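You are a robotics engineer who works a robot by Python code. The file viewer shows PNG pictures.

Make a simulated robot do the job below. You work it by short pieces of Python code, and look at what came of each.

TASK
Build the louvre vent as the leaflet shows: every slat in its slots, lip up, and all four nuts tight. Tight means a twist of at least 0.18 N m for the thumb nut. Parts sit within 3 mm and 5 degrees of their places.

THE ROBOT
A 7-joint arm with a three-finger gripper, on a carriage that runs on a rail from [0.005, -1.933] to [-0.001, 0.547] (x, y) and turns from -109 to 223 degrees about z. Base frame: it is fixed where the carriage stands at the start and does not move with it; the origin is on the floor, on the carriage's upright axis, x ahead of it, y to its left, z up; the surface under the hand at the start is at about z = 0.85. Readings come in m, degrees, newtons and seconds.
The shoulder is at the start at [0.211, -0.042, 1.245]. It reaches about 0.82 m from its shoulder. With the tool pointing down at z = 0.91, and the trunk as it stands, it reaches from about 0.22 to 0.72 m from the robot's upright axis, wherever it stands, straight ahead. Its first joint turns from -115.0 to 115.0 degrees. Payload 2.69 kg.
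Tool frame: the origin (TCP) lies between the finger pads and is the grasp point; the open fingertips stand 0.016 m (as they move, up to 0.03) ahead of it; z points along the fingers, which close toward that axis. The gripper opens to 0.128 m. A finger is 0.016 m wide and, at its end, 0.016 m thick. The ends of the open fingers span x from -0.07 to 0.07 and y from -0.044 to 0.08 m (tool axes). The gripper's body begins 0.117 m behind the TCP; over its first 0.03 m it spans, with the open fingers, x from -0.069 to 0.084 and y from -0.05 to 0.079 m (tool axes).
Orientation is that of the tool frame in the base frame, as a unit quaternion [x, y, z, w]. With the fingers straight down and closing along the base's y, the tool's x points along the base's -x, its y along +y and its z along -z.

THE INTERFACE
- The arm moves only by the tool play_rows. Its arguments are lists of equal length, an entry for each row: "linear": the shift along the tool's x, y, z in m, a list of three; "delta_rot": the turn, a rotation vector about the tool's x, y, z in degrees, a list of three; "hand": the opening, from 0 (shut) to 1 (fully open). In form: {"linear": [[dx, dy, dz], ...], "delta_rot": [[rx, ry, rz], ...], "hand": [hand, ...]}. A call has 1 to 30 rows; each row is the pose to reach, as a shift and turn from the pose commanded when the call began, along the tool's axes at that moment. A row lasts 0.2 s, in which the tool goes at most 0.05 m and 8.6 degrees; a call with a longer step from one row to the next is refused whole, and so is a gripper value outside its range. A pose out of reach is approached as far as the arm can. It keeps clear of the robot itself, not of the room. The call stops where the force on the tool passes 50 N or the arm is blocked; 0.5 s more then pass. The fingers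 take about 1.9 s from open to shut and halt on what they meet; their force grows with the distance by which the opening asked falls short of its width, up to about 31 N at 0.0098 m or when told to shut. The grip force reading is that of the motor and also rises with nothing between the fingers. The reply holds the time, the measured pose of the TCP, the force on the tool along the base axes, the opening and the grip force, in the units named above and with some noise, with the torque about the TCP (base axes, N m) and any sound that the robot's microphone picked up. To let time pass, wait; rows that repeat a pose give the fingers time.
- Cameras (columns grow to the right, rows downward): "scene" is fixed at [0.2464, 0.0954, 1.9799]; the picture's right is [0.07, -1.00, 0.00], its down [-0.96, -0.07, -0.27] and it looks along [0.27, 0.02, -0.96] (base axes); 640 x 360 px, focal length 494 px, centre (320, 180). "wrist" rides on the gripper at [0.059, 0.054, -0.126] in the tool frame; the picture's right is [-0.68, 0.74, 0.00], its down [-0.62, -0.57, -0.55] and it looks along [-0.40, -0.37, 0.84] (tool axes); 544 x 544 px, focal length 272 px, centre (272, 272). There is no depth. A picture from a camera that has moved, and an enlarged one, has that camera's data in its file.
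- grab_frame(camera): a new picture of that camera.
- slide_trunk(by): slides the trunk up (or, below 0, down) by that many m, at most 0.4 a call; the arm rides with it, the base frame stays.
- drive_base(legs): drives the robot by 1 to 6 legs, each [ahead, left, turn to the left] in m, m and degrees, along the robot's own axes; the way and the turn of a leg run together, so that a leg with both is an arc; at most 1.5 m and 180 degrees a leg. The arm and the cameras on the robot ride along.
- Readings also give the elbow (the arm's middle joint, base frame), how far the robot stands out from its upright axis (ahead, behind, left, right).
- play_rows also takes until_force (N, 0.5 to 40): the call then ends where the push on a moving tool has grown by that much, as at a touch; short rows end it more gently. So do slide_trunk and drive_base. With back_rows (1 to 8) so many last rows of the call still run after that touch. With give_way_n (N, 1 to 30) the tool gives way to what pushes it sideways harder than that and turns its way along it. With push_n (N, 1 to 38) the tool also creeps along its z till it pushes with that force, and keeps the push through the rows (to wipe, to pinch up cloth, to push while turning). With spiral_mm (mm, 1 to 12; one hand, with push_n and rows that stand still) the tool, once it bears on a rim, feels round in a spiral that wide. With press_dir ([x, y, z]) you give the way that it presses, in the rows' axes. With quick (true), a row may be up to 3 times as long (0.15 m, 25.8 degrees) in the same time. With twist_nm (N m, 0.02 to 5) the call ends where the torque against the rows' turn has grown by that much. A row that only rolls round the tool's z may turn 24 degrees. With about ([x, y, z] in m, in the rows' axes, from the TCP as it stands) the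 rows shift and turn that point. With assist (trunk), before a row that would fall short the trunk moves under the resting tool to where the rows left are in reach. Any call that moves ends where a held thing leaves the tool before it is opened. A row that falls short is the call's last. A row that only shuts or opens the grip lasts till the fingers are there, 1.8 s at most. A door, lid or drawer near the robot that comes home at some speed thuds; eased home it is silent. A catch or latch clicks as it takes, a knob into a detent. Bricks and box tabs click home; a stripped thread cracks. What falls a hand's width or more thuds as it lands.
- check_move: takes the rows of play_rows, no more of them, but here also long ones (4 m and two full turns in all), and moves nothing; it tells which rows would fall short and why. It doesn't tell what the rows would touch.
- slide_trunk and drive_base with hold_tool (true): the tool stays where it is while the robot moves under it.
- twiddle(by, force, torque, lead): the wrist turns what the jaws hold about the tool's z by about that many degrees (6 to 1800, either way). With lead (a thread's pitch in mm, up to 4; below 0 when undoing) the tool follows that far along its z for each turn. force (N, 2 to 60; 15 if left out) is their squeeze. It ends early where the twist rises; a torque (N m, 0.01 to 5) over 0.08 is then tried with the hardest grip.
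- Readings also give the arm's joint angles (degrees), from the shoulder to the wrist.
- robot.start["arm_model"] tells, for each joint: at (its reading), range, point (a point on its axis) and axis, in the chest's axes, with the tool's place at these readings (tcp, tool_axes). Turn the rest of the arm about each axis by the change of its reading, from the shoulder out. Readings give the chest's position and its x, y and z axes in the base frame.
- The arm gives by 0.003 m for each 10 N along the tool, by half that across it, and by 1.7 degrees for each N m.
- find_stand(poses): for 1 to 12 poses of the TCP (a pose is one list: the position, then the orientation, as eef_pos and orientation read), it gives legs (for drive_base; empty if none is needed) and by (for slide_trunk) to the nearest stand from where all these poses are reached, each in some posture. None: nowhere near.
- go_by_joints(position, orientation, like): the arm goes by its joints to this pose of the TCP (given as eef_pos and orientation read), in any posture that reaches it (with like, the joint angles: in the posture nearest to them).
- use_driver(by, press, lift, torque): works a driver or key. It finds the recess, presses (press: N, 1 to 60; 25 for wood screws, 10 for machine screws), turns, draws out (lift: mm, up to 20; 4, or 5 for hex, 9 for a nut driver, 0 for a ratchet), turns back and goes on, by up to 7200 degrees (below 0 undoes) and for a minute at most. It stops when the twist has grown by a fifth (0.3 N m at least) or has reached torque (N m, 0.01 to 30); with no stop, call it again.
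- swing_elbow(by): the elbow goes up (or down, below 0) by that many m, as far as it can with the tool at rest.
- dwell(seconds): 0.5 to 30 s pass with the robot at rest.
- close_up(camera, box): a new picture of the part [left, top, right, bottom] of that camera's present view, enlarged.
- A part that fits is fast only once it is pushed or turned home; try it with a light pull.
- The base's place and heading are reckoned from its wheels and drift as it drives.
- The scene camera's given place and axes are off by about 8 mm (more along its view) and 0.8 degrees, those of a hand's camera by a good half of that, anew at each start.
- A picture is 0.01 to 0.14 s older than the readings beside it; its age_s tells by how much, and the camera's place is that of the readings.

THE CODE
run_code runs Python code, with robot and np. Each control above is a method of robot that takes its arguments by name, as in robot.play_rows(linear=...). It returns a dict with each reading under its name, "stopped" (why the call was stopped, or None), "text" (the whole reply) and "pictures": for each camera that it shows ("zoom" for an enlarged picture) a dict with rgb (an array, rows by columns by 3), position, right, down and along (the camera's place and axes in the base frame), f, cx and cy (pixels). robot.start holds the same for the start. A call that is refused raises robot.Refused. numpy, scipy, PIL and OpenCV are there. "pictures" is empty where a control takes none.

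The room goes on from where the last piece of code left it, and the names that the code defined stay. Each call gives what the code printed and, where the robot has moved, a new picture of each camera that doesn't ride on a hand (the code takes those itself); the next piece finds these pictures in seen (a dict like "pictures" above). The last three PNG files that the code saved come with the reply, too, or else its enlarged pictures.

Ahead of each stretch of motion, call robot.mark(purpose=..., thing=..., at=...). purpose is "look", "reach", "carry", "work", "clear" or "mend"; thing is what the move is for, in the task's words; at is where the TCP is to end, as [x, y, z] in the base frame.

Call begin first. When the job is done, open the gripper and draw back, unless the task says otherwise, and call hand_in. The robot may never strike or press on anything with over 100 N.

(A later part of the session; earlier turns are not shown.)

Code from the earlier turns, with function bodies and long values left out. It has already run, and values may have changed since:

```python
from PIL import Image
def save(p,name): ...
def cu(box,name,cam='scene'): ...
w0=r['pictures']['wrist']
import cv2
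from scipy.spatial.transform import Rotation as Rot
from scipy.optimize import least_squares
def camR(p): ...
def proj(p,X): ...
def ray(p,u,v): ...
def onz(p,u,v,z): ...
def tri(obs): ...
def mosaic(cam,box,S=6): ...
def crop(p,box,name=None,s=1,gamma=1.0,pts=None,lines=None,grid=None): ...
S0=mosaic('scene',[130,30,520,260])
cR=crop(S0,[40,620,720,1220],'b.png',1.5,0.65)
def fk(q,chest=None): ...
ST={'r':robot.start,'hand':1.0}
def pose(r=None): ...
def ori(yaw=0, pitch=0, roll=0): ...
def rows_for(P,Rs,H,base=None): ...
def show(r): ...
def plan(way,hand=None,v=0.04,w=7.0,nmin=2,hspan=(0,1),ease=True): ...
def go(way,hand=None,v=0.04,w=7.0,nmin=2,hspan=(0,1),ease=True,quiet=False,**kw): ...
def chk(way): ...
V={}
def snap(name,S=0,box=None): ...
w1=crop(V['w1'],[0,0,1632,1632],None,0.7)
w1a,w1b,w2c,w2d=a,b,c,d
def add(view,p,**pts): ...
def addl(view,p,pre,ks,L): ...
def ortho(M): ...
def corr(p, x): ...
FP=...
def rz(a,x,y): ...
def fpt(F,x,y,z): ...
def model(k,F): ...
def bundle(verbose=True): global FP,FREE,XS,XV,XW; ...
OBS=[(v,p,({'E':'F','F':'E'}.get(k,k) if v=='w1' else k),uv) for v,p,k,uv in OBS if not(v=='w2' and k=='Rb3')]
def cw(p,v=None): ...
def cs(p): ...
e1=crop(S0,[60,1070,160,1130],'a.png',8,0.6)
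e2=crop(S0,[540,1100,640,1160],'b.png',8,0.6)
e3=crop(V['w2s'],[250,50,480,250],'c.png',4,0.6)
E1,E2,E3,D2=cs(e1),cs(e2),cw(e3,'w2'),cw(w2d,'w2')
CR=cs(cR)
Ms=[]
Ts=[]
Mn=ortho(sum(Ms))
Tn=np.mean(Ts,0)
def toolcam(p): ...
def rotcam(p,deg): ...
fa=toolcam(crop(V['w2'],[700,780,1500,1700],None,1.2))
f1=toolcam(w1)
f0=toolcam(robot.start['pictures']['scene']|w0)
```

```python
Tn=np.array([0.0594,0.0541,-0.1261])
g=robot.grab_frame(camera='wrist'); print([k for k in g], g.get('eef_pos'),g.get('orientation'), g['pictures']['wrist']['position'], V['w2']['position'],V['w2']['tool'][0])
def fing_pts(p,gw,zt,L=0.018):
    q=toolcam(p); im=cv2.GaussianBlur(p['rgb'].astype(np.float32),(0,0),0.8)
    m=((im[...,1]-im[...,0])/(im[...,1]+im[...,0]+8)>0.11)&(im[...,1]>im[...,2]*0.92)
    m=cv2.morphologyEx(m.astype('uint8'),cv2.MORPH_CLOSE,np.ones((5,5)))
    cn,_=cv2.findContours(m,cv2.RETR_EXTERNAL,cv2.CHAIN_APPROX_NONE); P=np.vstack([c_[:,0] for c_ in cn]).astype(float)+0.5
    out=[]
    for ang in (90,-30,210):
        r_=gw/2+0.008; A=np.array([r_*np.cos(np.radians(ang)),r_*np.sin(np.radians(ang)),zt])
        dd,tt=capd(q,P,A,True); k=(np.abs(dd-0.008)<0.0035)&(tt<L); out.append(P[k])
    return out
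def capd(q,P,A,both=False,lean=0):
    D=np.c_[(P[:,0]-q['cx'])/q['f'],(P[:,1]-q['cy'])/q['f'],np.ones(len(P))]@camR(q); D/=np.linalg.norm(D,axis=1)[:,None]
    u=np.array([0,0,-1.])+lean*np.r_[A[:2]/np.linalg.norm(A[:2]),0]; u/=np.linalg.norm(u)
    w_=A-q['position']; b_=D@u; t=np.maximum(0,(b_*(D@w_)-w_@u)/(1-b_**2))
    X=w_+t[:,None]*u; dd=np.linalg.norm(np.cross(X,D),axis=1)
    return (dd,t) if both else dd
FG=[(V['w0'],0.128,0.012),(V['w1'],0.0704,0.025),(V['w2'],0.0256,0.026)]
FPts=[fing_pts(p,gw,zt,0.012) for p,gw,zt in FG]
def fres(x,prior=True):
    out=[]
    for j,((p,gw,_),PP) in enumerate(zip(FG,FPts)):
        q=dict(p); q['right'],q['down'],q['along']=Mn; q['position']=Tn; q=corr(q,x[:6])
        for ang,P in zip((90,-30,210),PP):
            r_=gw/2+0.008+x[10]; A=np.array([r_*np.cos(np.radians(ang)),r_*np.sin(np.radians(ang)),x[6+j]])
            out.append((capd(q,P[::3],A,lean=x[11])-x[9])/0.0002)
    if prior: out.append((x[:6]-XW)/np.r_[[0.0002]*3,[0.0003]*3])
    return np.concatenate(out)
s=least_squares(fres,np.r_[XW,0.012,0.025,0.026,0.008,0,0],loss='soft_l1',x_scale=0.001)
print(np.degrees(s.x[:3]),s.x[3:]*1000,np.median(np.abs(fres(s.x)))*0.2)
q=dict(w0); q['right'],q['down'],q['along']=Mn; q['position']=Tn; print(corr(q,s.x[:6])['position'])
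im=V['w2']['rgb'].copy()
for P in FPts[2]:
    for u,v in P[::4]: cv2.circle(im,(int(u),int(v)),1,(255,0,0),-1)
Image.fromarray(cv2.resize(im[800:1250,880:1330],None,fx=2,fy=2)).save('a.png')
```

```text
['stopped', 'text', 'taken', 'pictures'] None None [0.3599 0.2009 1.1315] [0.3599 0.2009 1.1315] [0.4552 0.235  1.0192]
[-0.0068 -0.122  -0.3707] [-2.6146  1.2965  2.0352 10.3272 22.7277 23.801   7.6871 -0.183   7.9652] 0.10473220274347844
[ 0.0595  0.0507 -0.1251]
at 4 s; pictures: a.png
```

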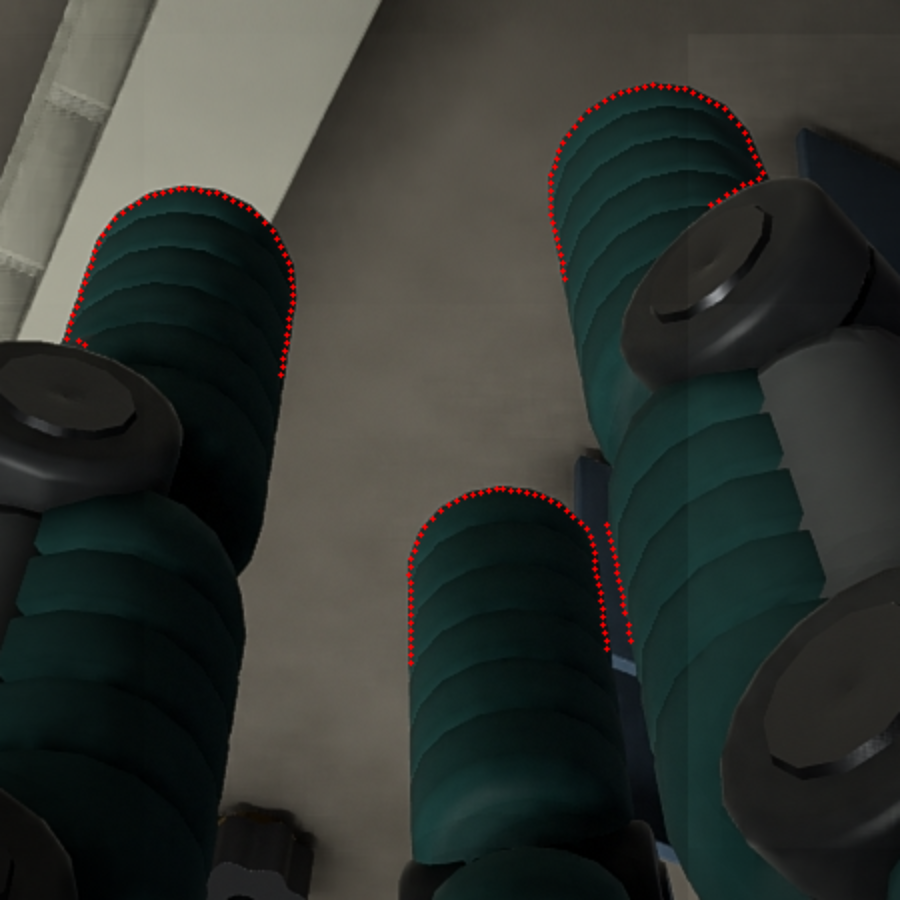

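```python
PRI=dict(hx=(0.119,0.0002),hy=(0.124,0.0002),ix=(0.095,0.0002),iy=(0.100,0.0002),pitch=(0.027,0.00005))
XF=np.array([0.010,0.0225,0.0235,0.0077,0,0.0])
def bundle(verbose=True):
    global FP,XW,XS,XV,FREE,XF
    keys=list(FP); free=sorted({o[2] for o in OBS if model(o[2],FP) is None}); views=sorted({o[0] for o in OBS if o[0]!='s'})
    f0=[]
    for k in free:
        ob=[(corr(o[1],XS if o[0]=='s' else XW),*o[3]) for o in OBS if o[2]==k]; f0+=list(tri(ob)[0]) if len(ob)>1 else list(onz(*ob[0],0.87))
    x0=np.r_[XW,XS,np.zeros(6*len(views)),[FP[k] for k in keys],f0,XF]
    def unpack(x):
        i=12+6*len(views); F=dict(zip(keys,x[i:i+len(keys)])); fr=dict(zip(free,x[i+len(keys):-6].reshape(-1,3)))
        return x[:6],x[6:12],dict(zip(views,x[12:i].reshape(-1,6))),F,fr,x[-6:]
    def res(x):
        xw,xs,xv,F,fr,xf=unpack(x); out=[]; cache={}
        for vw,p,k,uv in OBS:
            if id(p) not in cache: cache[id(p)]=corr(p,xs if vw=='s' else xw+xv[vw])
            X=fr[k] if k in fr else model(k,F)
            out+=list((proj(cache[id(p)],X)[0]-uv)/(1.0 if len(k)>1 else 2.0))
        out+=list(xw/np.r_[[0.006]*3,[0.003]*3])+list(xs/np.r_[[0.012]*3,[0.008]*3])
        for v in views: out+=list(xv[v]/np.r_[[0.001]*3,[0.0004]*3])
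        out+=[(fr[k][2]-F['tz'])/0.0003 for k in free if len(k)==1]
        out+=[(F[k]-m)/s_ for k,(m,s_) in PRI.items()]
        out+=list(fres(np.r_[xw,xf],False)*0.4)+[(xf[0]-0.008)/0.0015,(xf[2]-0.022)/0.0015,xf[4]/0.0003]
        return np.array(out)
    s=least_squares(res,x0,loss='soft_l1',x_scale=0.001)
    XW,XS,XV,FP,FREE,XF=unpack(s.x); e=res(s.x)[:2*len(OBS)].reshape(-1,2)
    if verbose:
        print('rms',np.sqrt((e**2).mean())); print('wrist',np.degrees(XW[:3]),XW[3:]*1000,'scene',np.degrees(XS[:3]),XS[3:]*1000,'fing',XF*1000,toolcam(w0)['position'])
        for v in views: print(v,np.degrees(XV[v][:3]),XV[v][3:]*1000)
        sd=np.sqrt(np.diag(np.linalg.inv(s.jac.T@s.jac)))[12+6*len(views):]
        print({k:(round(float(FP[k]),4),round(float(sd[i]*1000),1)) for i,k in enumerate(keys)}); print(FREE)
        print([(o[0],o[2],np.round(ee,1).tolist()) for o,ee in zip(OBS,e) if np.abs(ee).max()>2.5])
add('s',e2,kRtf=(514,180),kRtn=(511,232),kRbn=(664,392)); add('w2',e3,kRtf=(283,583),kRtn=(322,526),kRbn=(135,82))
add('s',e1,kLtf=(118,155),kLbn=(428,374)); add('w2',w2d,kLtf=(1272,690),kLbn=(1143,532))
bundle()
```

```text
rms 0.64537210173348
wrist [-0.0689  0.1572 -0.2953] [-1.7793  2.302   0.8843] scene [ 0.7748 -0.2525 -0.4064] [ 5.2359  2.7418 -7.4706] fing [ 8.685  21.1954 22.3257  7.6752 -0.2104  1.0351] [ 0.0588  0.0512 -0.1266]
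w0 [ 0.0859 -0.0244  0.0412] [-0.2998  0.0188 -0.0716]
w1 [-0.0251 -0.0145  0.0345] [ 0.1682 -0.0521 -0.2335]
w2 [ 0.0399  0.0123 -0.0704] [-0.1159  0.0999  1.6017]
{'x': (0.5186, 0.4), 'y': (0.1074, 0.4), 'yaw': (0.0008, 1.1), 'z': (0.8963, 1.2), 'hx': (0.1188, 0.1), 'hy': (0.124, 0.1), 'ix': (0.0951, 0.1), 'iy': (0.1, 0.1), 'sx': (0.109, 0.1), 'sy': (0.1142, 0.1), 'sh': (0.0184, 0.3), 'pitch': (0.027, 0.0), 'ux': (0.0777, 0.1), 'uz': (-0.0031, 0.2), 'lx': (0.0839, 0.1), 'lz': (-0.0094, 0.2), 'ry': (0.0921, 0.1), 'bx': (0.0458, 0.1), 'bz': (-0.0348, 0.2), 'mx': (0.5089, 0.5), 'my': (-0.2132, 0.5), 'myaw': (0.0017, 1.3), 'mz': (0.8744, 1.2), 'cx': (0.7891, 0.7), 'cy': (-0.2129, 0.6), 'cyaw': (0.0023, 1.5), 'cz': (0.8748, 1.3), 'tz': (0.8518, 1.3)}
{'A': array([0.5326, 0.0547, 0.8518]), 'B': array([ 0.5441, -0.0308,  0.8518]), 'C': array([ 0.5425, -0.0642,  0.8518]), 'D': array([0.6595, 0.0196, 0.8518]), 'E': array([ 0.7634, -0.0076,  0.8518]), 'F': array([ 0.7753, -0.0162,  0.8518]), 'kLbn': array([0.4273, 0.4969, 0.8543]), 'kLtf': array([0.4293, 0.4969, 0.8988]), 'kRbn': array([0.4272, 0.2986, 0.8563]), 'kRtf': array([0.4295, 0.2987, 0.8996]), 'kRtn': array([0.427 , 0.2985, 0.8999]), 'nut1': array([ 0.8169, -0.2135,  0.8685]), 'nut4': array([0.6837, 0.2881, 0.8671])}
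[('w1', 'sNR', [2.6, 0.1]), ('w1', 'iFR', [-2.6, 0.7])]
at 4 s; pictures: none, as the robot has not moved
```

```python
def tool_of(p):
    Rm=ortho(camR(p)).T@Mn; return np.array(p['position'])-Rm@Tn, Rot.from_matrix(Rm)
def pose(r=None):
    if r is not None: return np.array(r['eef_pos'],float), Rot.from_quat(r['orientation'])
    return tool_of(robot.grab_frame(camera='wrist')['pictures']['wrist'])
print(pose()[0],pose()[1].as_quat(),ST['r']['orientation'])
ZT=0.0222
def rack_grasp(B,back=0.0,yaw=0.0):
    Rg=Rot.from_euler('z',yaw)*ori(90,45); return np.array(B)-Rg.apply([0,0.00307,ZT+0.004+back]),Rg
B6=[0.4282,0.3978,0.8992]
pg=rack_grasp(B6,0.03); print(pg[0])
P,R,H=plan([pg]); print(len(P),robot.check_move(**rows_for(P,R,H))['text'])
robot.mark(purpose='reach',thing='slat',at=list(map(float,rack_grasp(B6)[0])))
r=go([([0.405,0.365,0.975],ori(86,30)),pg],hand=0.2,v=0.035,w=5)
p=snap('g1',4); save(crop(p,[0,0,2176,2176],None,0.55,0.7),'a.png'); print(p['tool'][0],(pg[1].inv()*p['tool'][1]).as_rotvec(degrees=True))
```

```text
[0.453  0.2352 1.0197] [-0.5574  0.8257 -0.0505  0.0707] [-0.557, 0.826, -0.051, 0.07]
[0.3906 0.3978 0.9411]
7 every row is in reach
t 6.3 pos [0.3921 0.398  0.9422] z [ 0.7077  0.0021 -0.7065] F [0.0, -0.7, -0.3] T [0.0, 0.0, -0.01] w 0.0251 gf 0.1 q [-40.5, -46.6, 59.7, 121.5, -108.1, 52.7, 78.0]  
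    joints allow a turn about the tool's z of: [170.0, -260.0]
[0.3907 0.3971 0.9408] [ 0.1598 -0.1474  0.0952]
at 6 s; pictures: scene, a.png
```

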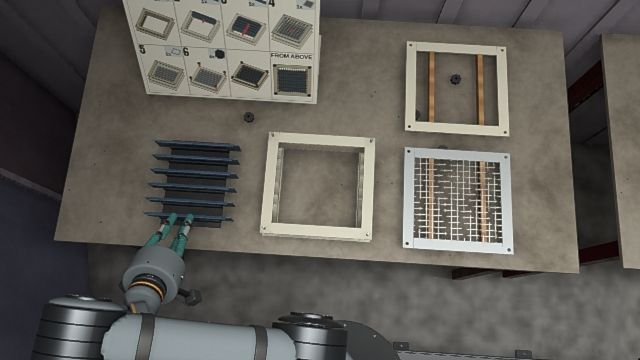

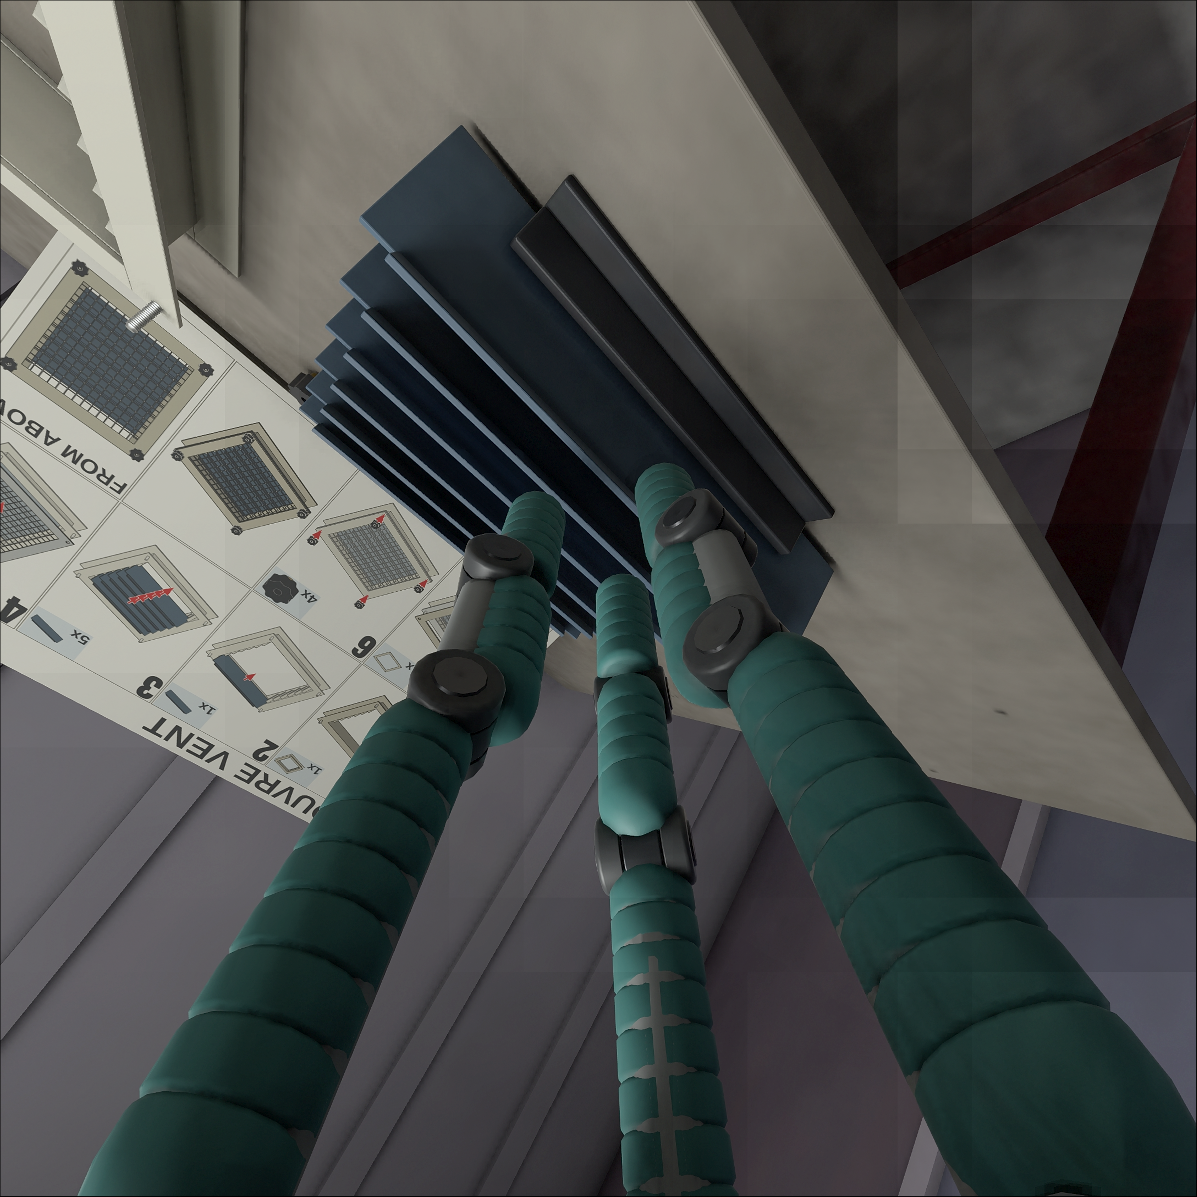

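```python
# slat frame: origin at the bend (top edge centre), X = -n (away from the lip side), Y along, Z up the plate
q45=np.sqrt(.5)
def lipp(s_,t_,y): return np.array([-(s_*q45+t_*q45),y,s_*q45-t_*q45])  # s along the lip, t toward its front face
SL=dict()
hl,ll,th,wd=0.099,0.088,0.0012,0.044
SE={'botN':([-th,-hl,-wd],[-th,hl,-wd]),'endRn':([-th,-hl,-wd],[-th,-hl,0]),'endLn':([-th,hl,-wd],[-th,hl,0]),
    'endRf':([th,-hl,-wd],[th,-hl,0]),'topRn':([-th,-hl,0],[-th,-ll,0]),'topRf':([th,-hl,0],[th,-ll,0]),'topLn':([-th,hl,0],[-th,ll,0]),'topLf':([th,hl,0],[th,ll,0]),
    'tip':(lipp(0.008,th,-ll),lipp(0.008,th,ll)),'ridge':(lipp(0.008,-th,-ll),lipp(0.008,-th,ll)),
    'lipR':(lipp(0.0012,th,-ll),lipp(0.008,th,-ll)),'lipL':(lipp(0.0012,th,ll),lipp(0.008,th,ll))}
def slat_lines(B,Rs,keys=None): return [np.array(B)+Rs.apply(np.array(SE[k],float)) for k in (keys or SE)]
G=cw(V['g1'])
I=Rot.identity()
crop(G,[600,190,1100,600],'a.png',2.5,0.6,lines=slat_lines(B6,I))
crop(G,[1100,850,1600,1260],'b.png',2.5,0.6,lines=slat_lines(B6,I))
fl=[[fpt(FP,-FP['hx'],FP['hy'],0),fpt(FP,FP['hx'],FP['hy'],0)],[fpt(FP,-FP['hx'],FP['hy'],0),fpt(FP,-FP['hx'],0.02,0)],[fpt(FP,-FP['sx'],FP['sy'],0),fpt(FP,-FP['sx'],FP['sy'],FP['sh'])]]
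crop(G,[0,0,500,700],'c.png',1.6,0.9,lines=[[fpt(FP,FP['hx'],FP['hy'],0),fpt(FP,-0.05,FP['hy'],0)],[fpt(FP,FP['sx'],FP['sy'],0),fpt(FP,FP['sx'],FP['sy'],FP['sh'])],[fpt(FP,FP['ix'],FP['iy'],0),fpt(FP,-0.05,FP['iy'],0)]]);
```

```text
at 6 s; pictures: a.png, b.png, c.png
```

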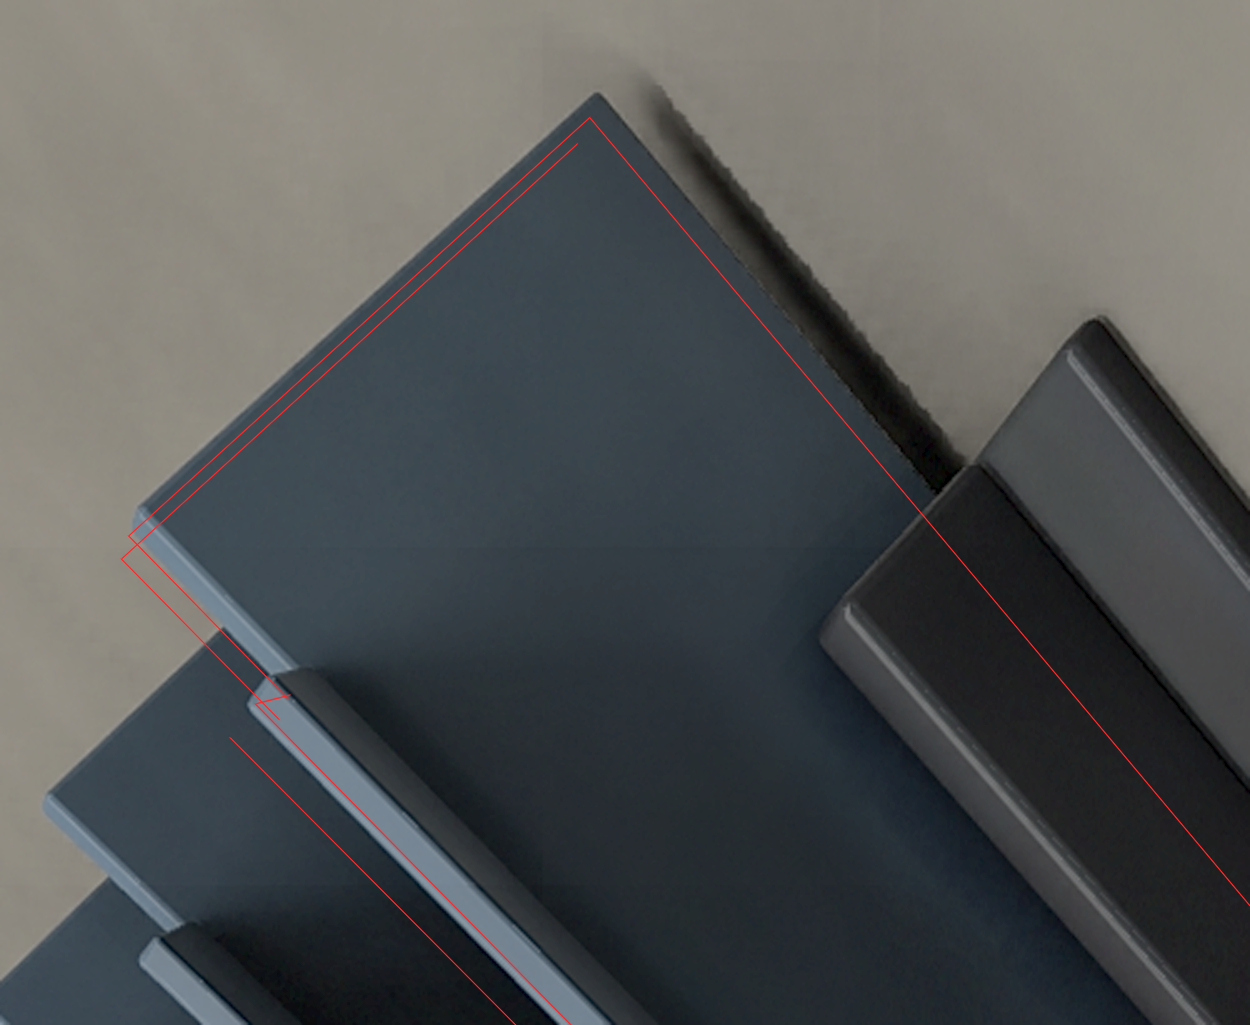

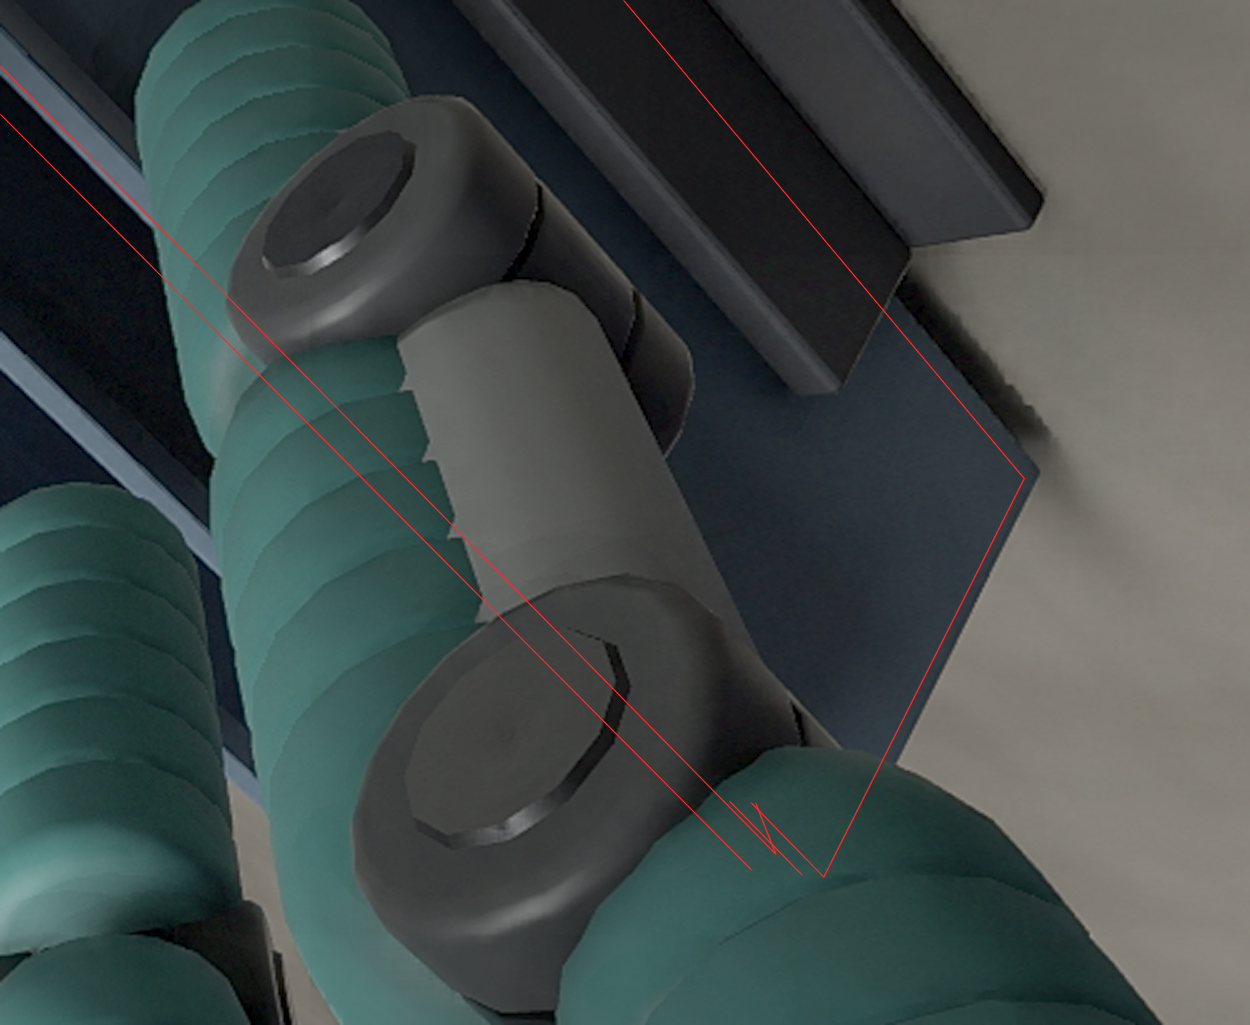

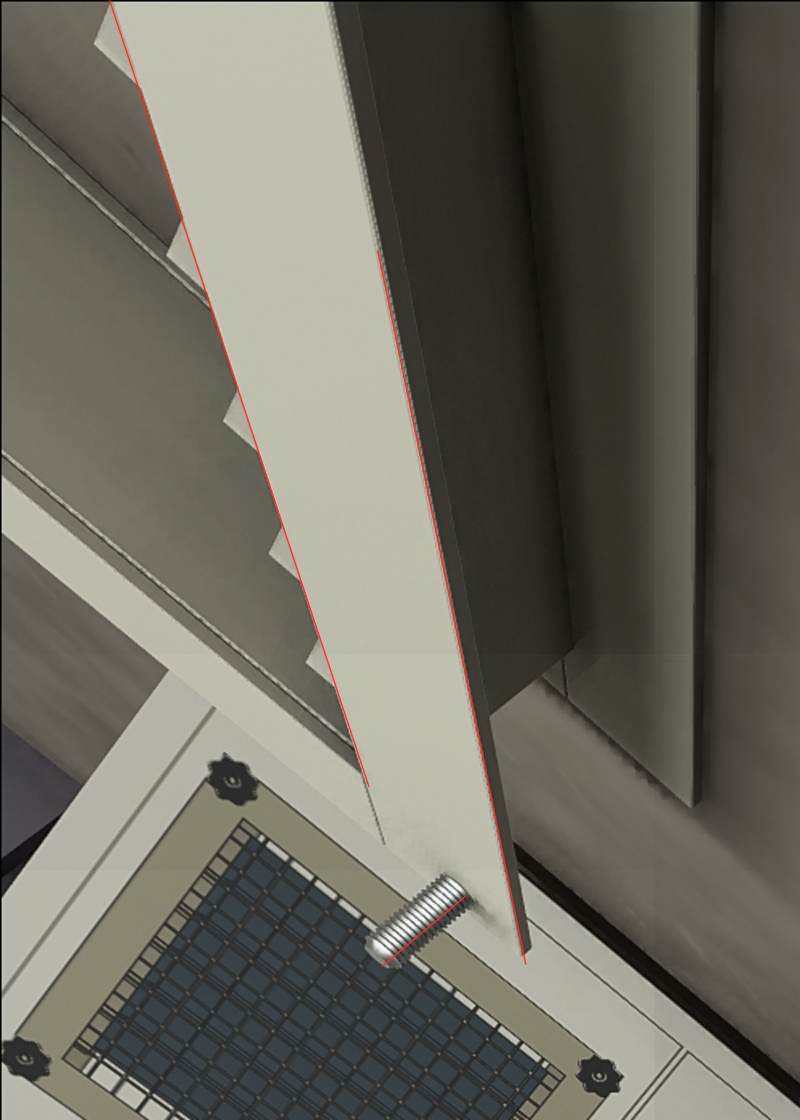

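```python
ga=crop(V['g1'],[600,190,1100,600],None,2.5); gb=crop(V['g1'],[1100,850,1600,1260],None,2.5); gc=crop(V['g1'],[0,0,500,700],None,1.6)
pts=[(ga,(597,91),[-th,-hl,-wd]),(ga,(139,506),[-th,-hl,0]),(ga,(268,677),lipp(0.008,th,-ll)),(ga,(246,705),lipp(0.008,-th,-ll)),(gb,(1041,472),[-th,hl,-wd])]
def fitpts(pts,B0,R0_,sig_rot=0.02):
    def res(x):
        Rr=Rot.from_rotvec(x[3:])*R0_
        return np.r_[np.concatenate([proj(cw(p),B0+x[:3]+Rr.apply(np.array(X,float)))[0]-uv for p,uv,X in pts]),x[3:]/sig_rot]
    s=least_squares(res,np.zeros(6),x_scale=0.001); return B0+s.x[:3],Rot.from_rotvec(s.x[3:])*R0_,s.fun
Bf,Rf,e=fitpts(pts,np.array(B6),I,0.003); print(Bf,Rf.as_rotvec(degrees=True),e)
add('g1',ga,kRbn=(597,91),kRtn=(139,506),kRtf=(130,527)); add('g1',gb,kLbn=(1041,472))
add('g1',gc,stFL=(372,955),fFL=(522,955),sFL=(385,845),iFL=(364,774))
addl('g1',gc,'Lu',[1,2,3,4,5],[(305,662),(269,553),(222,421),(166,255),(94,43)])
bundle()
Bf,Rf,e=fitpts(pts,np.array(B6),I,0.003); print(Bf,Rf.as_rotvec(degrees=True),e)
for k in ('w0','w1','w2'):
    print(k,(V[k]['tool'][0]-tool_of(V[k])[0])*1000, -ortho(camR(V[k])).T@XV[k][3:]*-1000,(V[k]['tool'][1]*tool_of(V[k])[1].inv()).as_rotvec(degrees=True))
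print('g1',(pose(ST['r'])[0]-pose()[0])*1000,ortho(camR(V['g1'])).T@XV['g1'][3:]*1000,(pose(ST['r'])[1]*pose()[1].inv()).as_rotvec(degrees=True))
```

```text
[0.4261 0.3976 0.8986] [-0.0304 -0.6453 -0.0118] [ 4.0098  0.0444 -0.0398 -0.0539  0.2274 -2.519  -3.7806  3.4639 -0.0734 -1.4952 -0.1769 -3.7543 -0.0687]
rms 0.704084753485896
wrist [-0.047   0.0902 -0.3064] [-1.9785  0.8308  3.0481] scene [ 0.8147 -0.2358 -0.3971] [ 5.4567  2.6013 -5.2695] fing [11.2471 23.7405 24.8571  7.6793 -0.2159  1.4562] [ 0.059  0.051 -0.124]
g1 [-0.0003 -0.0841  0.0271] [-0.0895 -0.0145  0.437 ]
w0 [ 0.0598 -0.0027  0.0355] [-0.3572  0.0732 -0.1983]
w1 [-0.0272  0.0034  0.0351] [ 0.1842 -0.0805 -0.5499]
w2 [ 0.0478  0.0118 -0.0599] [-0.0721 -0.1336  0.9149]
{'x': (0.5186, 0.4), 'y': (0.1075, 0.3), 'yaw': (0.001, 1.0), 'z': (0.8939, 1.0), 'hx': (0.1188, 0.1), 'hy': (0.124, 0.1), 'ix': (0.0951, 0.1), 'iy': (0.1, 0.1), 'sx': (0.109, 0.1), 'sy': (0.1141, 0.1), 'sh': (0.0186, 0.3), 'pitch': (0.027, 0.0), 'ux': (0.0776, 0.1), 'uz': (-0.0029, 0.1), 'lx': (0.0839, 0.1), 'lz': (-0.0093, 0.2), 'ry': (0.0921, 0.1), 'bx': (0.0458, 0.1), 'bz': (-0.0346, 0.2), 'mx': (0.5089, 0.5), 'my': (-0.2131, 0.4), 'myaw': (0.0018, 1.2), 'mz': (0.872, 1.1), 'cx': (0.7891, 0.7), 'cy': (-0.2127, 0.6), 'cyaw': (0.0025, 1.4), 'cz': (0.8724, 1.1), 'tz': (0.8495, 1.2)}
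{'A': array([0.5325, 0.0549, 0.8495]), 'B': array([ 0.5441, -0.0307,  0.8495]), 'C': array([ 0.5425, -0.0641,  0.8495]), 'D': array([0.6595, 0.0197, 0.8495]), 'E': array([ 0.7633, -0.0074,  0.8495]), 'F': array([ 0.7752, -0.0159,  0.8495]), 'kLbn': array([0.427 , 0.4968, 0.8527]), 'kLtf': array([0.4291, 0.4969, 0.8969]), 'kRbn': array([0.4272, 0.2989, 0.8532]), 'kRtf': array([0.4295, 0.2989, 0.8966]), 'kRtn': array([0.4272, 0.2989, 0.8965]), 'nut1': array([ 0.8166, -0.2132,  0.8665]), 'nut4': array([0.6835, 0.2882, 0.865 ])}
[('w1', 'sNR', [2.6, -0.0]), ('w1', 'iFR', [-2.6, 0.5]), ('g1', 'stFL', [2.6, 1.8])]
[0.4279 0.3977 0.8968] [-0.0187 -0.6401  0.0359] [ 3.9215 -0.0185 -0.084  -0.0806  0.3098 -2.4948 -3.7148  3.5002 -0.113  -1.4583 -0.1087 -3.7242  0.2086]
w0 [0.8271 0.2364 0.04  ] [-0.2769 -0.2307  0.2059] [ 0.0604 -0.104   0.0535]
w1 [ 1.0095  0.6355 -0.3598] [-0.3964  0.1675  0.397 ] [-0.0406 -0.0428 -0.0031]
w2 [ 2.167  -0.2223 -0.476 ] [ 0.5228  0.0987 -0.7596] [-0.0877  0.0377 -0.0689]
g1 [1.3765 0.8662 1.3779] [ 0.4198  0.1075 -0.1069] [ 0.0091  0.1133 -0.0496]
at 6 s; pictures: none, as the robot has not moved
```

```python
ZT=0.0208
B6=np.array([0.4281,0.3978,0.8967])
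pg=rack_grasp(B6); print(pg[0])
r=go([pg],v=0.012,until_force=6)
print(pose()[0]-pg[0])
def grip(h,**kw):
    r=robot.play_rows(linear=[[0,0,0]],delta_rot=[[0,0,0]],hand=[h],**kw); ST['r']=r; ST['hand']=h; show(r); return r
if not r['stopped']:
    r=grip(0.0)
p=snap('g1c',4); G=cw(p)
crop(G,[500,200,1700,1400],'a.png',1.0,0.6,lines=slat_lines(B6,I));
```

```text
[0.4127 0.3978 0.9164]
t 8.1 pos [0.4143 0.3985 0.9176] z [ 0.7071  0.0013 -0.7071] F [0.5, 0.2, -1.2] T [-0.02, -0.01, -0.01] w 0.0251 gf 0.1 q [-37.9, -46.0, 64.6, 116.9, -111.7, 52.7, 78.4]  
    joints allow a turn about the tool's z of: [170.0, -250.0]
[ 0.0007 -0.0003  0.0014]
t 9.0 pos [0.4121 0.3989 0.9187] z [ 0.7036  0.0026 -0.7106] F [-2.9, -1.3, 2.2] T [-0.05, 0.12, -0.01] w 0.0084 gf 31.3 q [-37.9, -46.0, 64.3, 117.2, -111.5, 52.4, 78.3]  
    mean force: [-1.46, -0.7, 1.11] | joints allow a turn about the tool's z of: [170.0, -250.0]
at 9 s; pictures: scene, a.png
```

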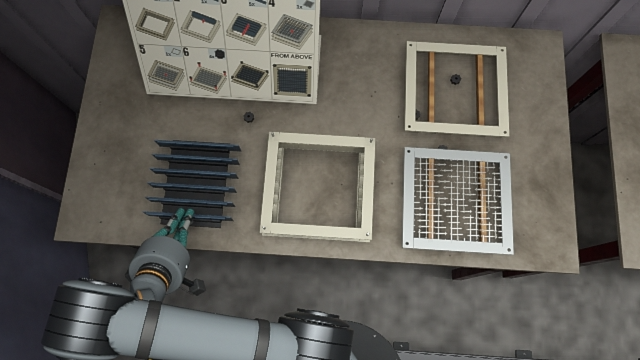

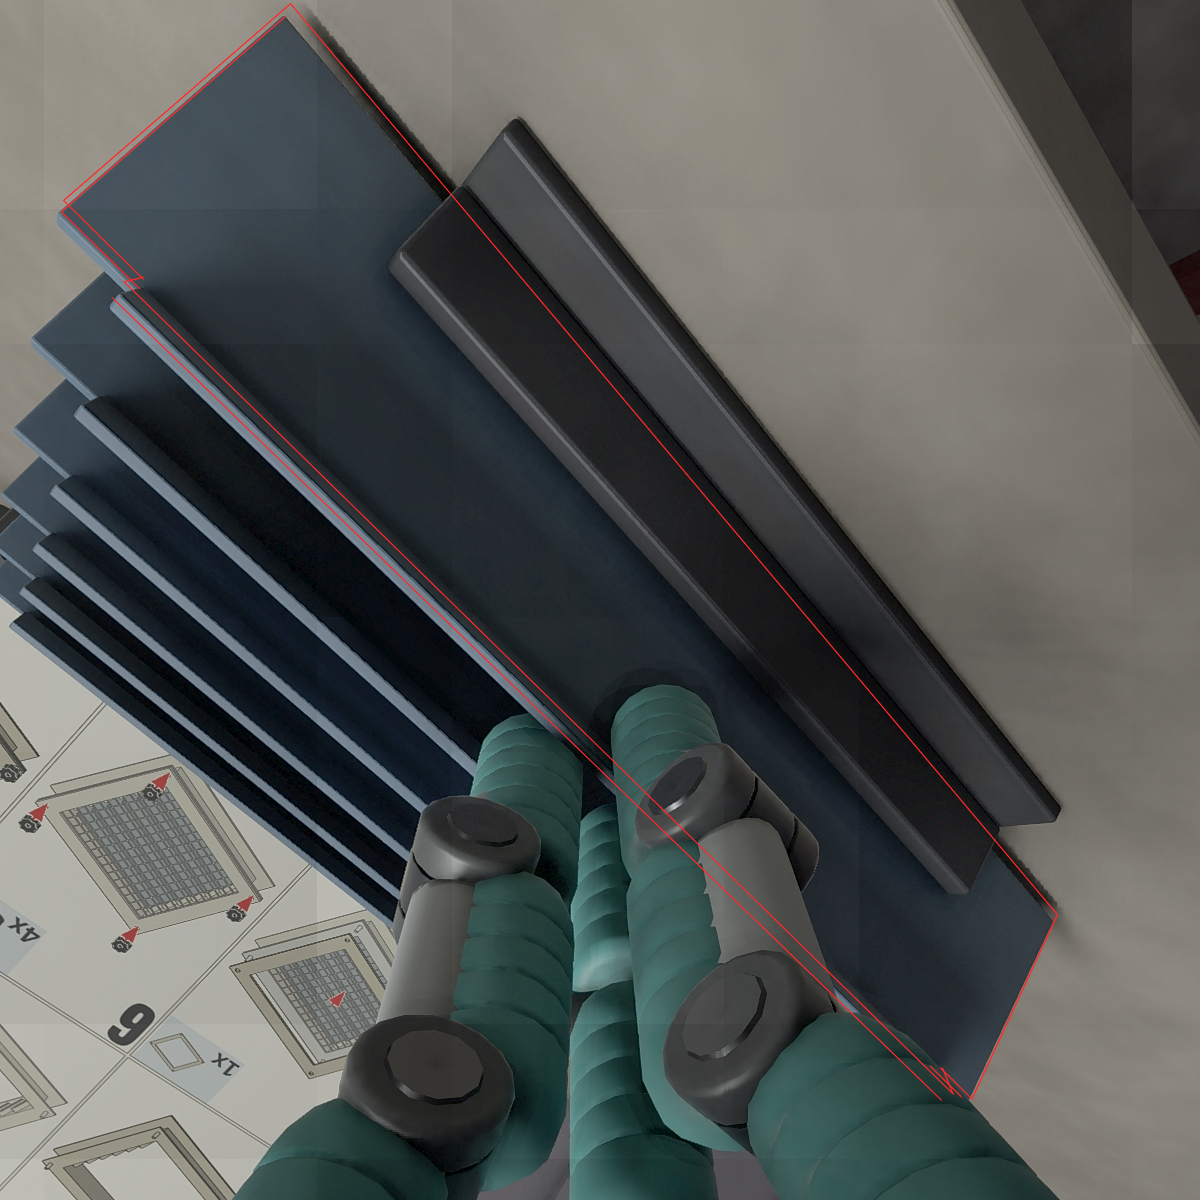

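```python
UP=np.array([q45,0,q45])
def mouth(k,F=None):
    F=F or FP; return fpt(F,(F['ux']+F['lx'])/2-(k-1)*F['pitch'],0,(F['uz']+F['lz'])/2)
Rslot=lambda F=None: Rot.from_euler('z',(F or FP)['yaw'])*Rot.from_euler('y',45,degrees=True)
# slat in tool frame (bend position, attitude)
HB=np.array([0,0.00307,0.0245]); HR=ori(90,45).inv()
def tool_for_slat(bottom,Rs,HB=None,HR=None):
    HB=globals()['HB'] if HB is None else HB; HR=globals()['HR'] if HR is None else HR
    Rt=Rs*HR.inv(); B=np.array(bottom)+Rs.apply([0,0,wd]); return B-Rt.apply(HB),Rt
pre=tool_for_slat(mouth(1)+0.026*UP,Rslot()); print(pre[0])
p0,r0=pose()
robot.mark(purpose='carry',thing='slat',at=list(map(float,tool_for_slat(mouth(1)-0.028*UP,Rslot())[0])))
def cat(*segs,hand=None):
    # joins planned stretches into one list of rows
    global pose
    P,R,H=[],[],[]; keep=pose; start=keep(); cur=start; h=ST['hand']
    try:
        for way,kw in segs:
            pose=lambda r=None,c=cur: c
            a_,b_,c_=plan(way,**kw); P+=list(a_); R+=b_; H+=list(c_); cur=(a_[-1],b_[-1]); ST['hand']=float(c_[-1])
    finally: pose=keep; ST['hand']=h
    return P,R,H,start
def run(PRH,quiet=False,**kw):
    P,R,H,start=PRH; assert len(P)<=30,len(P)
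    r=robot.play_rows(**rows_for(P,R,H,start),**kw); ST['r']=r; ST['hand']=float(H[-1])
    if not quiet: show(r)
    return r
prh=cat(([(p0+[0,0,0.024],r0)],dict(v=0.010,ease=False)),
        ([(p0+[0.002,-0.01,0.07],r0),([0.50,0.26,1.005],ori(90,22)),([0.62,0.125,0.995],ori(90,3)),pre],dict(v=0.036,w=4.5)))
print(len(prh[0]),robot.check_move(**rows_for(*prh))['text'])
r=run(prh)
p=snap('i1',4); G=cw(p); tp,tR=p['tool']; print(tp-pre[0])
crop(G,[0,0,2176,2176],'a.png',0.6,0.7,lines=slat_lines(tp+tR.apply(HB),tR*HR));
```

```text
[0.6519 0.1076 0.9618]
17 every row is in reach
t 13.1 pos [0.6533 0.107  0.9613] z [ 0.0113 -0.0029 -0.9999] F [-0.5, 0.2, -0.5] T [0.02, 0.02, -0.01] w 0.0084 gf 31.4 q [-4.1, -8.5, 56.8, 79.6, -13.5, 50.2, -90.0]  
    joints allow a turn about the tool's z of: [280.0, -80.0]
[ 0.0004 -0.0019 -0.0013]
at 13 s; pictures: scene, a.png
```

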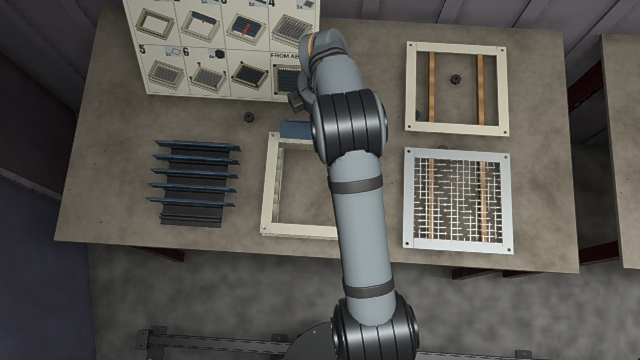

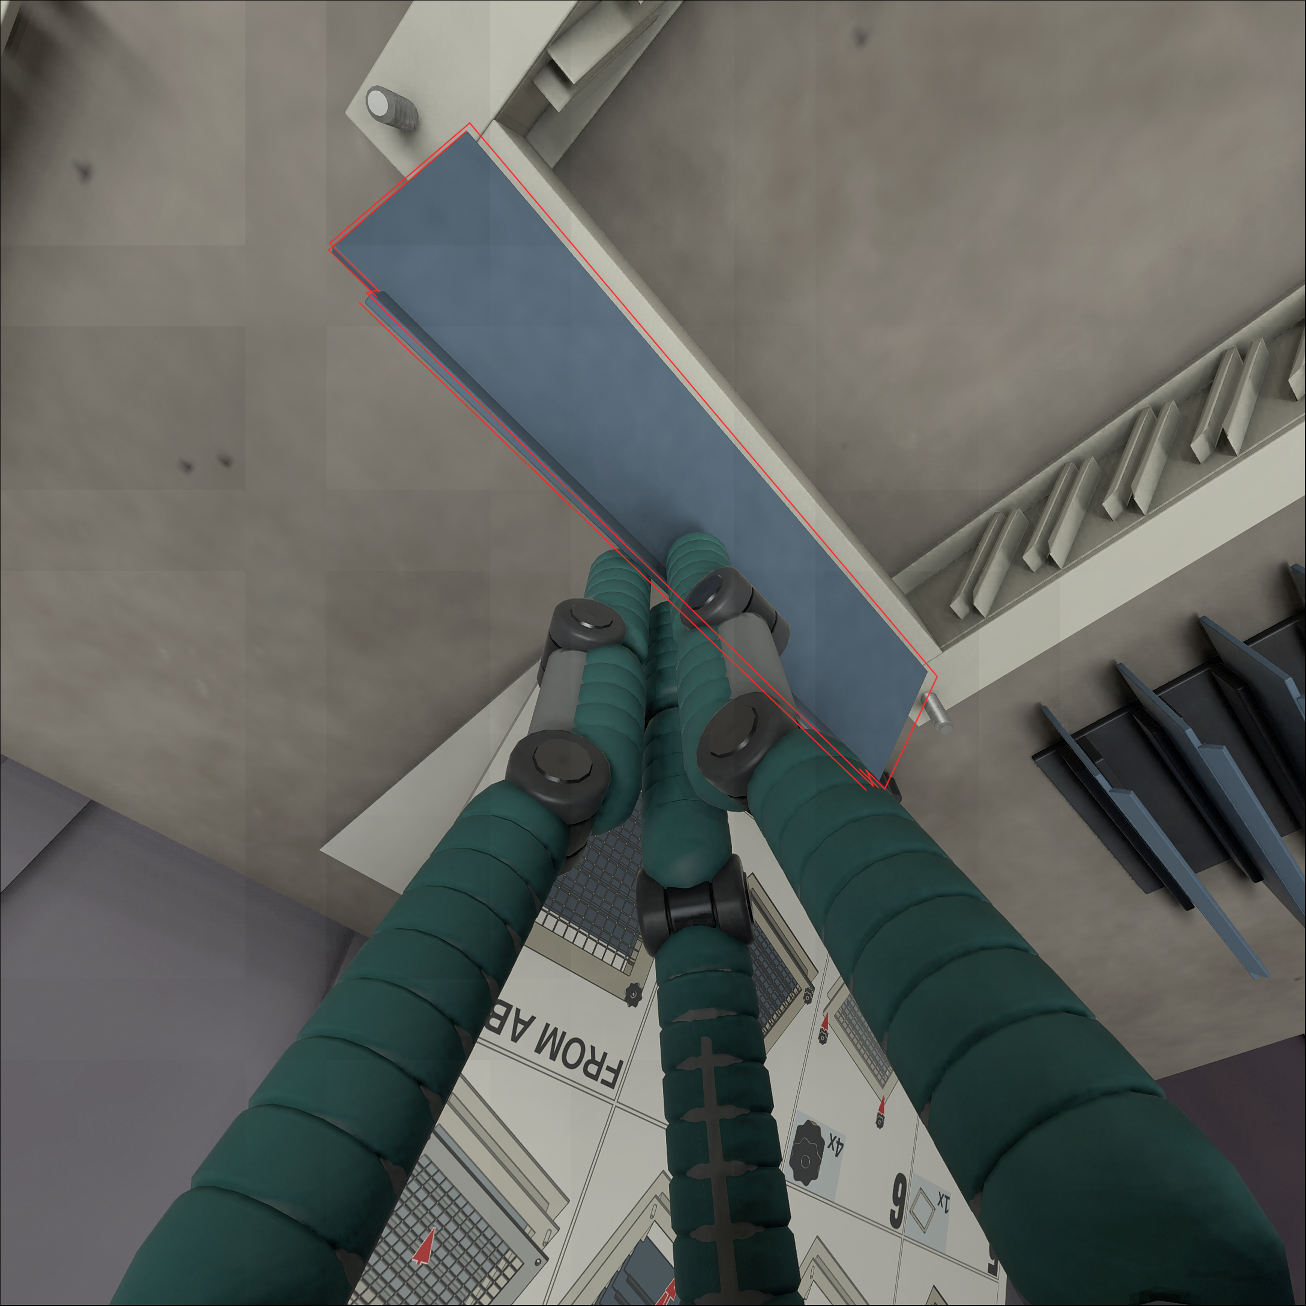

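```python
from scipy.ndimage import map_coordinates, gaussian_filter1d
def chans(p):
    im=cv2.GaussianBlur(p['rgb'].astype(np.float32),(0,0),0.9); R_,G_,B_=im[...,0],im[...,1],im[...,2]
    teal=((G_-R_)/(G_+R_+8)>0.11)&(G_>B_*0.92)
    teal=cv2.dilate(cv2.morphologyEx(teal.astype('uint8'),cv2.MORPH_OPEN,np.ones((5,5))),np.ones((25,25)))
    return dict(blue=(B_-R_)/(B_+R_+10),lum=np.log(im.mean(2)+6),teal=teal)
def edge_obs(G,C,E,B,Rr,rng):
    # E: list of (A,Bpt,inside point,channel,polarity,t0,t1): channel is higher on the inside when polarity>0
    out=[]; H,W=C['lum'].shape
    for j,(A_,B_,In,ch,pol,n) in enumerate(E):
        A_,B_,In=[np.array(v,float) for v in (A_,B_,In)]
        for t in (np.arange(n)+.5)/n:
            X=A_+(B_-A_)*t; d=(B_-A_)/np.linalg.norm(B_-A_)*0.001
            W3=B+Rr.apply([X,X+d,X+In*0.001])
            if ((W3[0]-G['position'])@G['along'])<0.03: continue
            uv=proj(G,W3); tg=uv[1]-uv[0]; tg/=np.linalg.norm(tg); nr=np.array([-tg[1],tg[0]])
            if nr@(uv[2]-uv[0])<0: nr=-nr
            if not(rng+6<uv[0,0]<W-rng-6 and rng+6<uv[0,1]<H-rng-6): continue
            if C['teal'][int(uv[0,1]),int(uv[0,0])]: continue
            ss=np.arange(-rng,rng+.01,0.5)
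            Q=uv[0]-0.5+ss[:,None,None]*nr+np.arange(-3,4)[None,:,None]*tg
            pr=map_coordinates(C[ch],[Q[...,1],Q[...,0]],order=1).mean(1); g=np.gradient(pr)*2*pol
            i=int(np.argmax(g))
            if i in (0,len(g)-1) or g[i]<(0.012 if ch=='blue' else 0.012): continue
            o=0.5*(g[i-1]-g[i+1])/(g[i-1]-2*g[i]+g[i+1]-1e-12)
            out.append((j,X,uv[0]+nr*(ss[i]+o*0.5),nr))
    return out
def edge_fit(G,E,B0,R0_,sp=(0.005,)*3,sr=(0.05,)*3,rngs=(22,10,5,3),C=None,name=None,box=None,s=1):
    C=C or chans(G); B,Rr=np.array(B0,float),R0_; x=np.zeros(6)
    for rng in rngs:
        ob=edge_obs(G,C,E,B,Rr,rng); X=np.array([o[1] for o in ob]); U=np.array([o[2] for o in ob]); N=np.array([o[3] for o in ob])
        def res(x):
            return np.r_[((proj(G,B0+x[:3]+(Rot.from_rotvec(x[3:])*R0_).apply(X))-U)*N).sum(1)/max(0.5,rng/8),x[:3]/sp,x[3:]/sr]
        s_=least_squares(res,x,loss='cauchy',x_scale=0.001); x=s_.x; B=B0+x[:3]; Rr=Rot.from_rotvec(x[3:])*R0_
    e=((proj(G,B+Rr.apply(X))-U)*N).sum(1); J=np.array([o[0] for o in ob])
    info={int(j):(int((J==j).sum()),round(float(np.median(e[J==j])),1)) for j in np.unique(J)}
    return B,Rr,info,np.sqrt(np.diag(np.linalg.inv(s_.jac.T@s_.jac)))
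ES=[([-th,-hl+.002,-wd],[-th,hl-.002,-wd],[0,0,1],'blue',1,50),
    ([-th,-hl,-wd+.002],[-th,-hl,-.002],[0,1,0],'blue',1,20),
    ([-th,hl,-wd+.002],[-th,hl,-.012],[0,-1,0],'blue',1,20),
    ([th,-hl+.001,0],[th,-ll-.002,0],[0,0,-1],'blue',1,8),
    (lipp(0.0079,-th+.0001,-ll+.003),lipp(0.0079,-th+.0001,-0.022),[-1,0,-1],'blue',1,25)]
ix,iy,hx,hy=0.095,0.1,0.1189,0.124
def frame_edges():
    E=[([-ix,iy,0],[ix-.003,iy,0],[0,1,0],'lum',1,40),([-ix,-iy,0],[ix-.003,-iy,0],[0,-1,0],'lum',1,40),
       ([-hx,hy,0],[hx-.003,hy,0],[0,-1,0],'lum',1,40),([-hx,-hy,0],[hx-.003,-hy,0],[0,1,0],'lum',1,40),
       ([ix,-iy+.003,0],[ix,iy-.003,0],[1,0,0],'lum',1,40),([hx,-hy+.002,0],[hx,-iy,0],[-1,0,0],'lum',1,10),([hx,hy-.002,0],[hx,iy,0],[-1,0,0],'lum',1,10)]
    return E
def lines_of(E,B,Rr): return [B+Rr.apply(np.array([e[0],e[1]],float)) for e in E]
C=chans(G)
Bs,Rs,info,sd=edge_fit(G,ES,tp+tR.apply(HB),tR*HR,C=C); print('slat',Bs,(Rs*Rslot().inv()).as_rotvec(degrees=True),info,sd*1000)
print('in hand',tR.inv().apply(Bs-tp),((tR.inv()*Rs)*HR.inv()).as_rotvec(degrees=True))
F0=np.array([FP['x'],FP['y'],FP['z']]); RF0=Rot.from_euler('z',FP['yaw'])
EF=frame_edges()
Bf,Rf,info,sd=edge_fit(G,EF,F0,RF0,C=C,sr=(0.004,)*3,rngs=(14,8,4,3)); print('frame',Bf-F0,Rf.as_rotvec(degrees=True),info,sd*1000)
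def rib_pts(Bf,Rf): return [Bf+Rf.apply([FP[c_+'x']-k*FP['pitch'],s_*FP['ry'],FP[c_+'z']]) for k in range(6) for c_ in 'ul' for s_ in (1,-1)]
L=lines_of(ES,Bs,Rs)+lines_of(EF,Bf,Rf)
crop(G,[500,0,1100,600],'a.png',2,0.8,lines=L,pts=rib_pts(Bf,Rf)); crop(G,[1400,700,2000,1350],'b.png',2,0.8,lines=L,pts=rib_pts(Bf,Rf));
```

```text
slat [0.6499 0.1058 0.9333] [-0.684  -3.1097 -0.5115] {0: (50, -0.0), 1: (20, 0.0), 2: (20, 0.1), 3: (8, 0.0), 4: (25, -0.0)} [0.0554 0.0866 0.1278 1.699  1.5398 0.2864]
in hand [-0.0001  0.0026  0.0272] [2.6143 0.5366 0.0096]
frame [-0.0003 -0.0004 -0.0007] [-0.0499 -0.094   0.1327] {0: (24, -0.1), 1: (5, 0.0), 2: (22, -0.0), 3: (4, 0.1), 4: (40, -0.1), 5: (7, -0.3), 6: (3, -0.4)} [0.015  0.0513 0.0628 0.8336 0.6528 0.2248]
at 13 s; pictures: a.png, b.png
```

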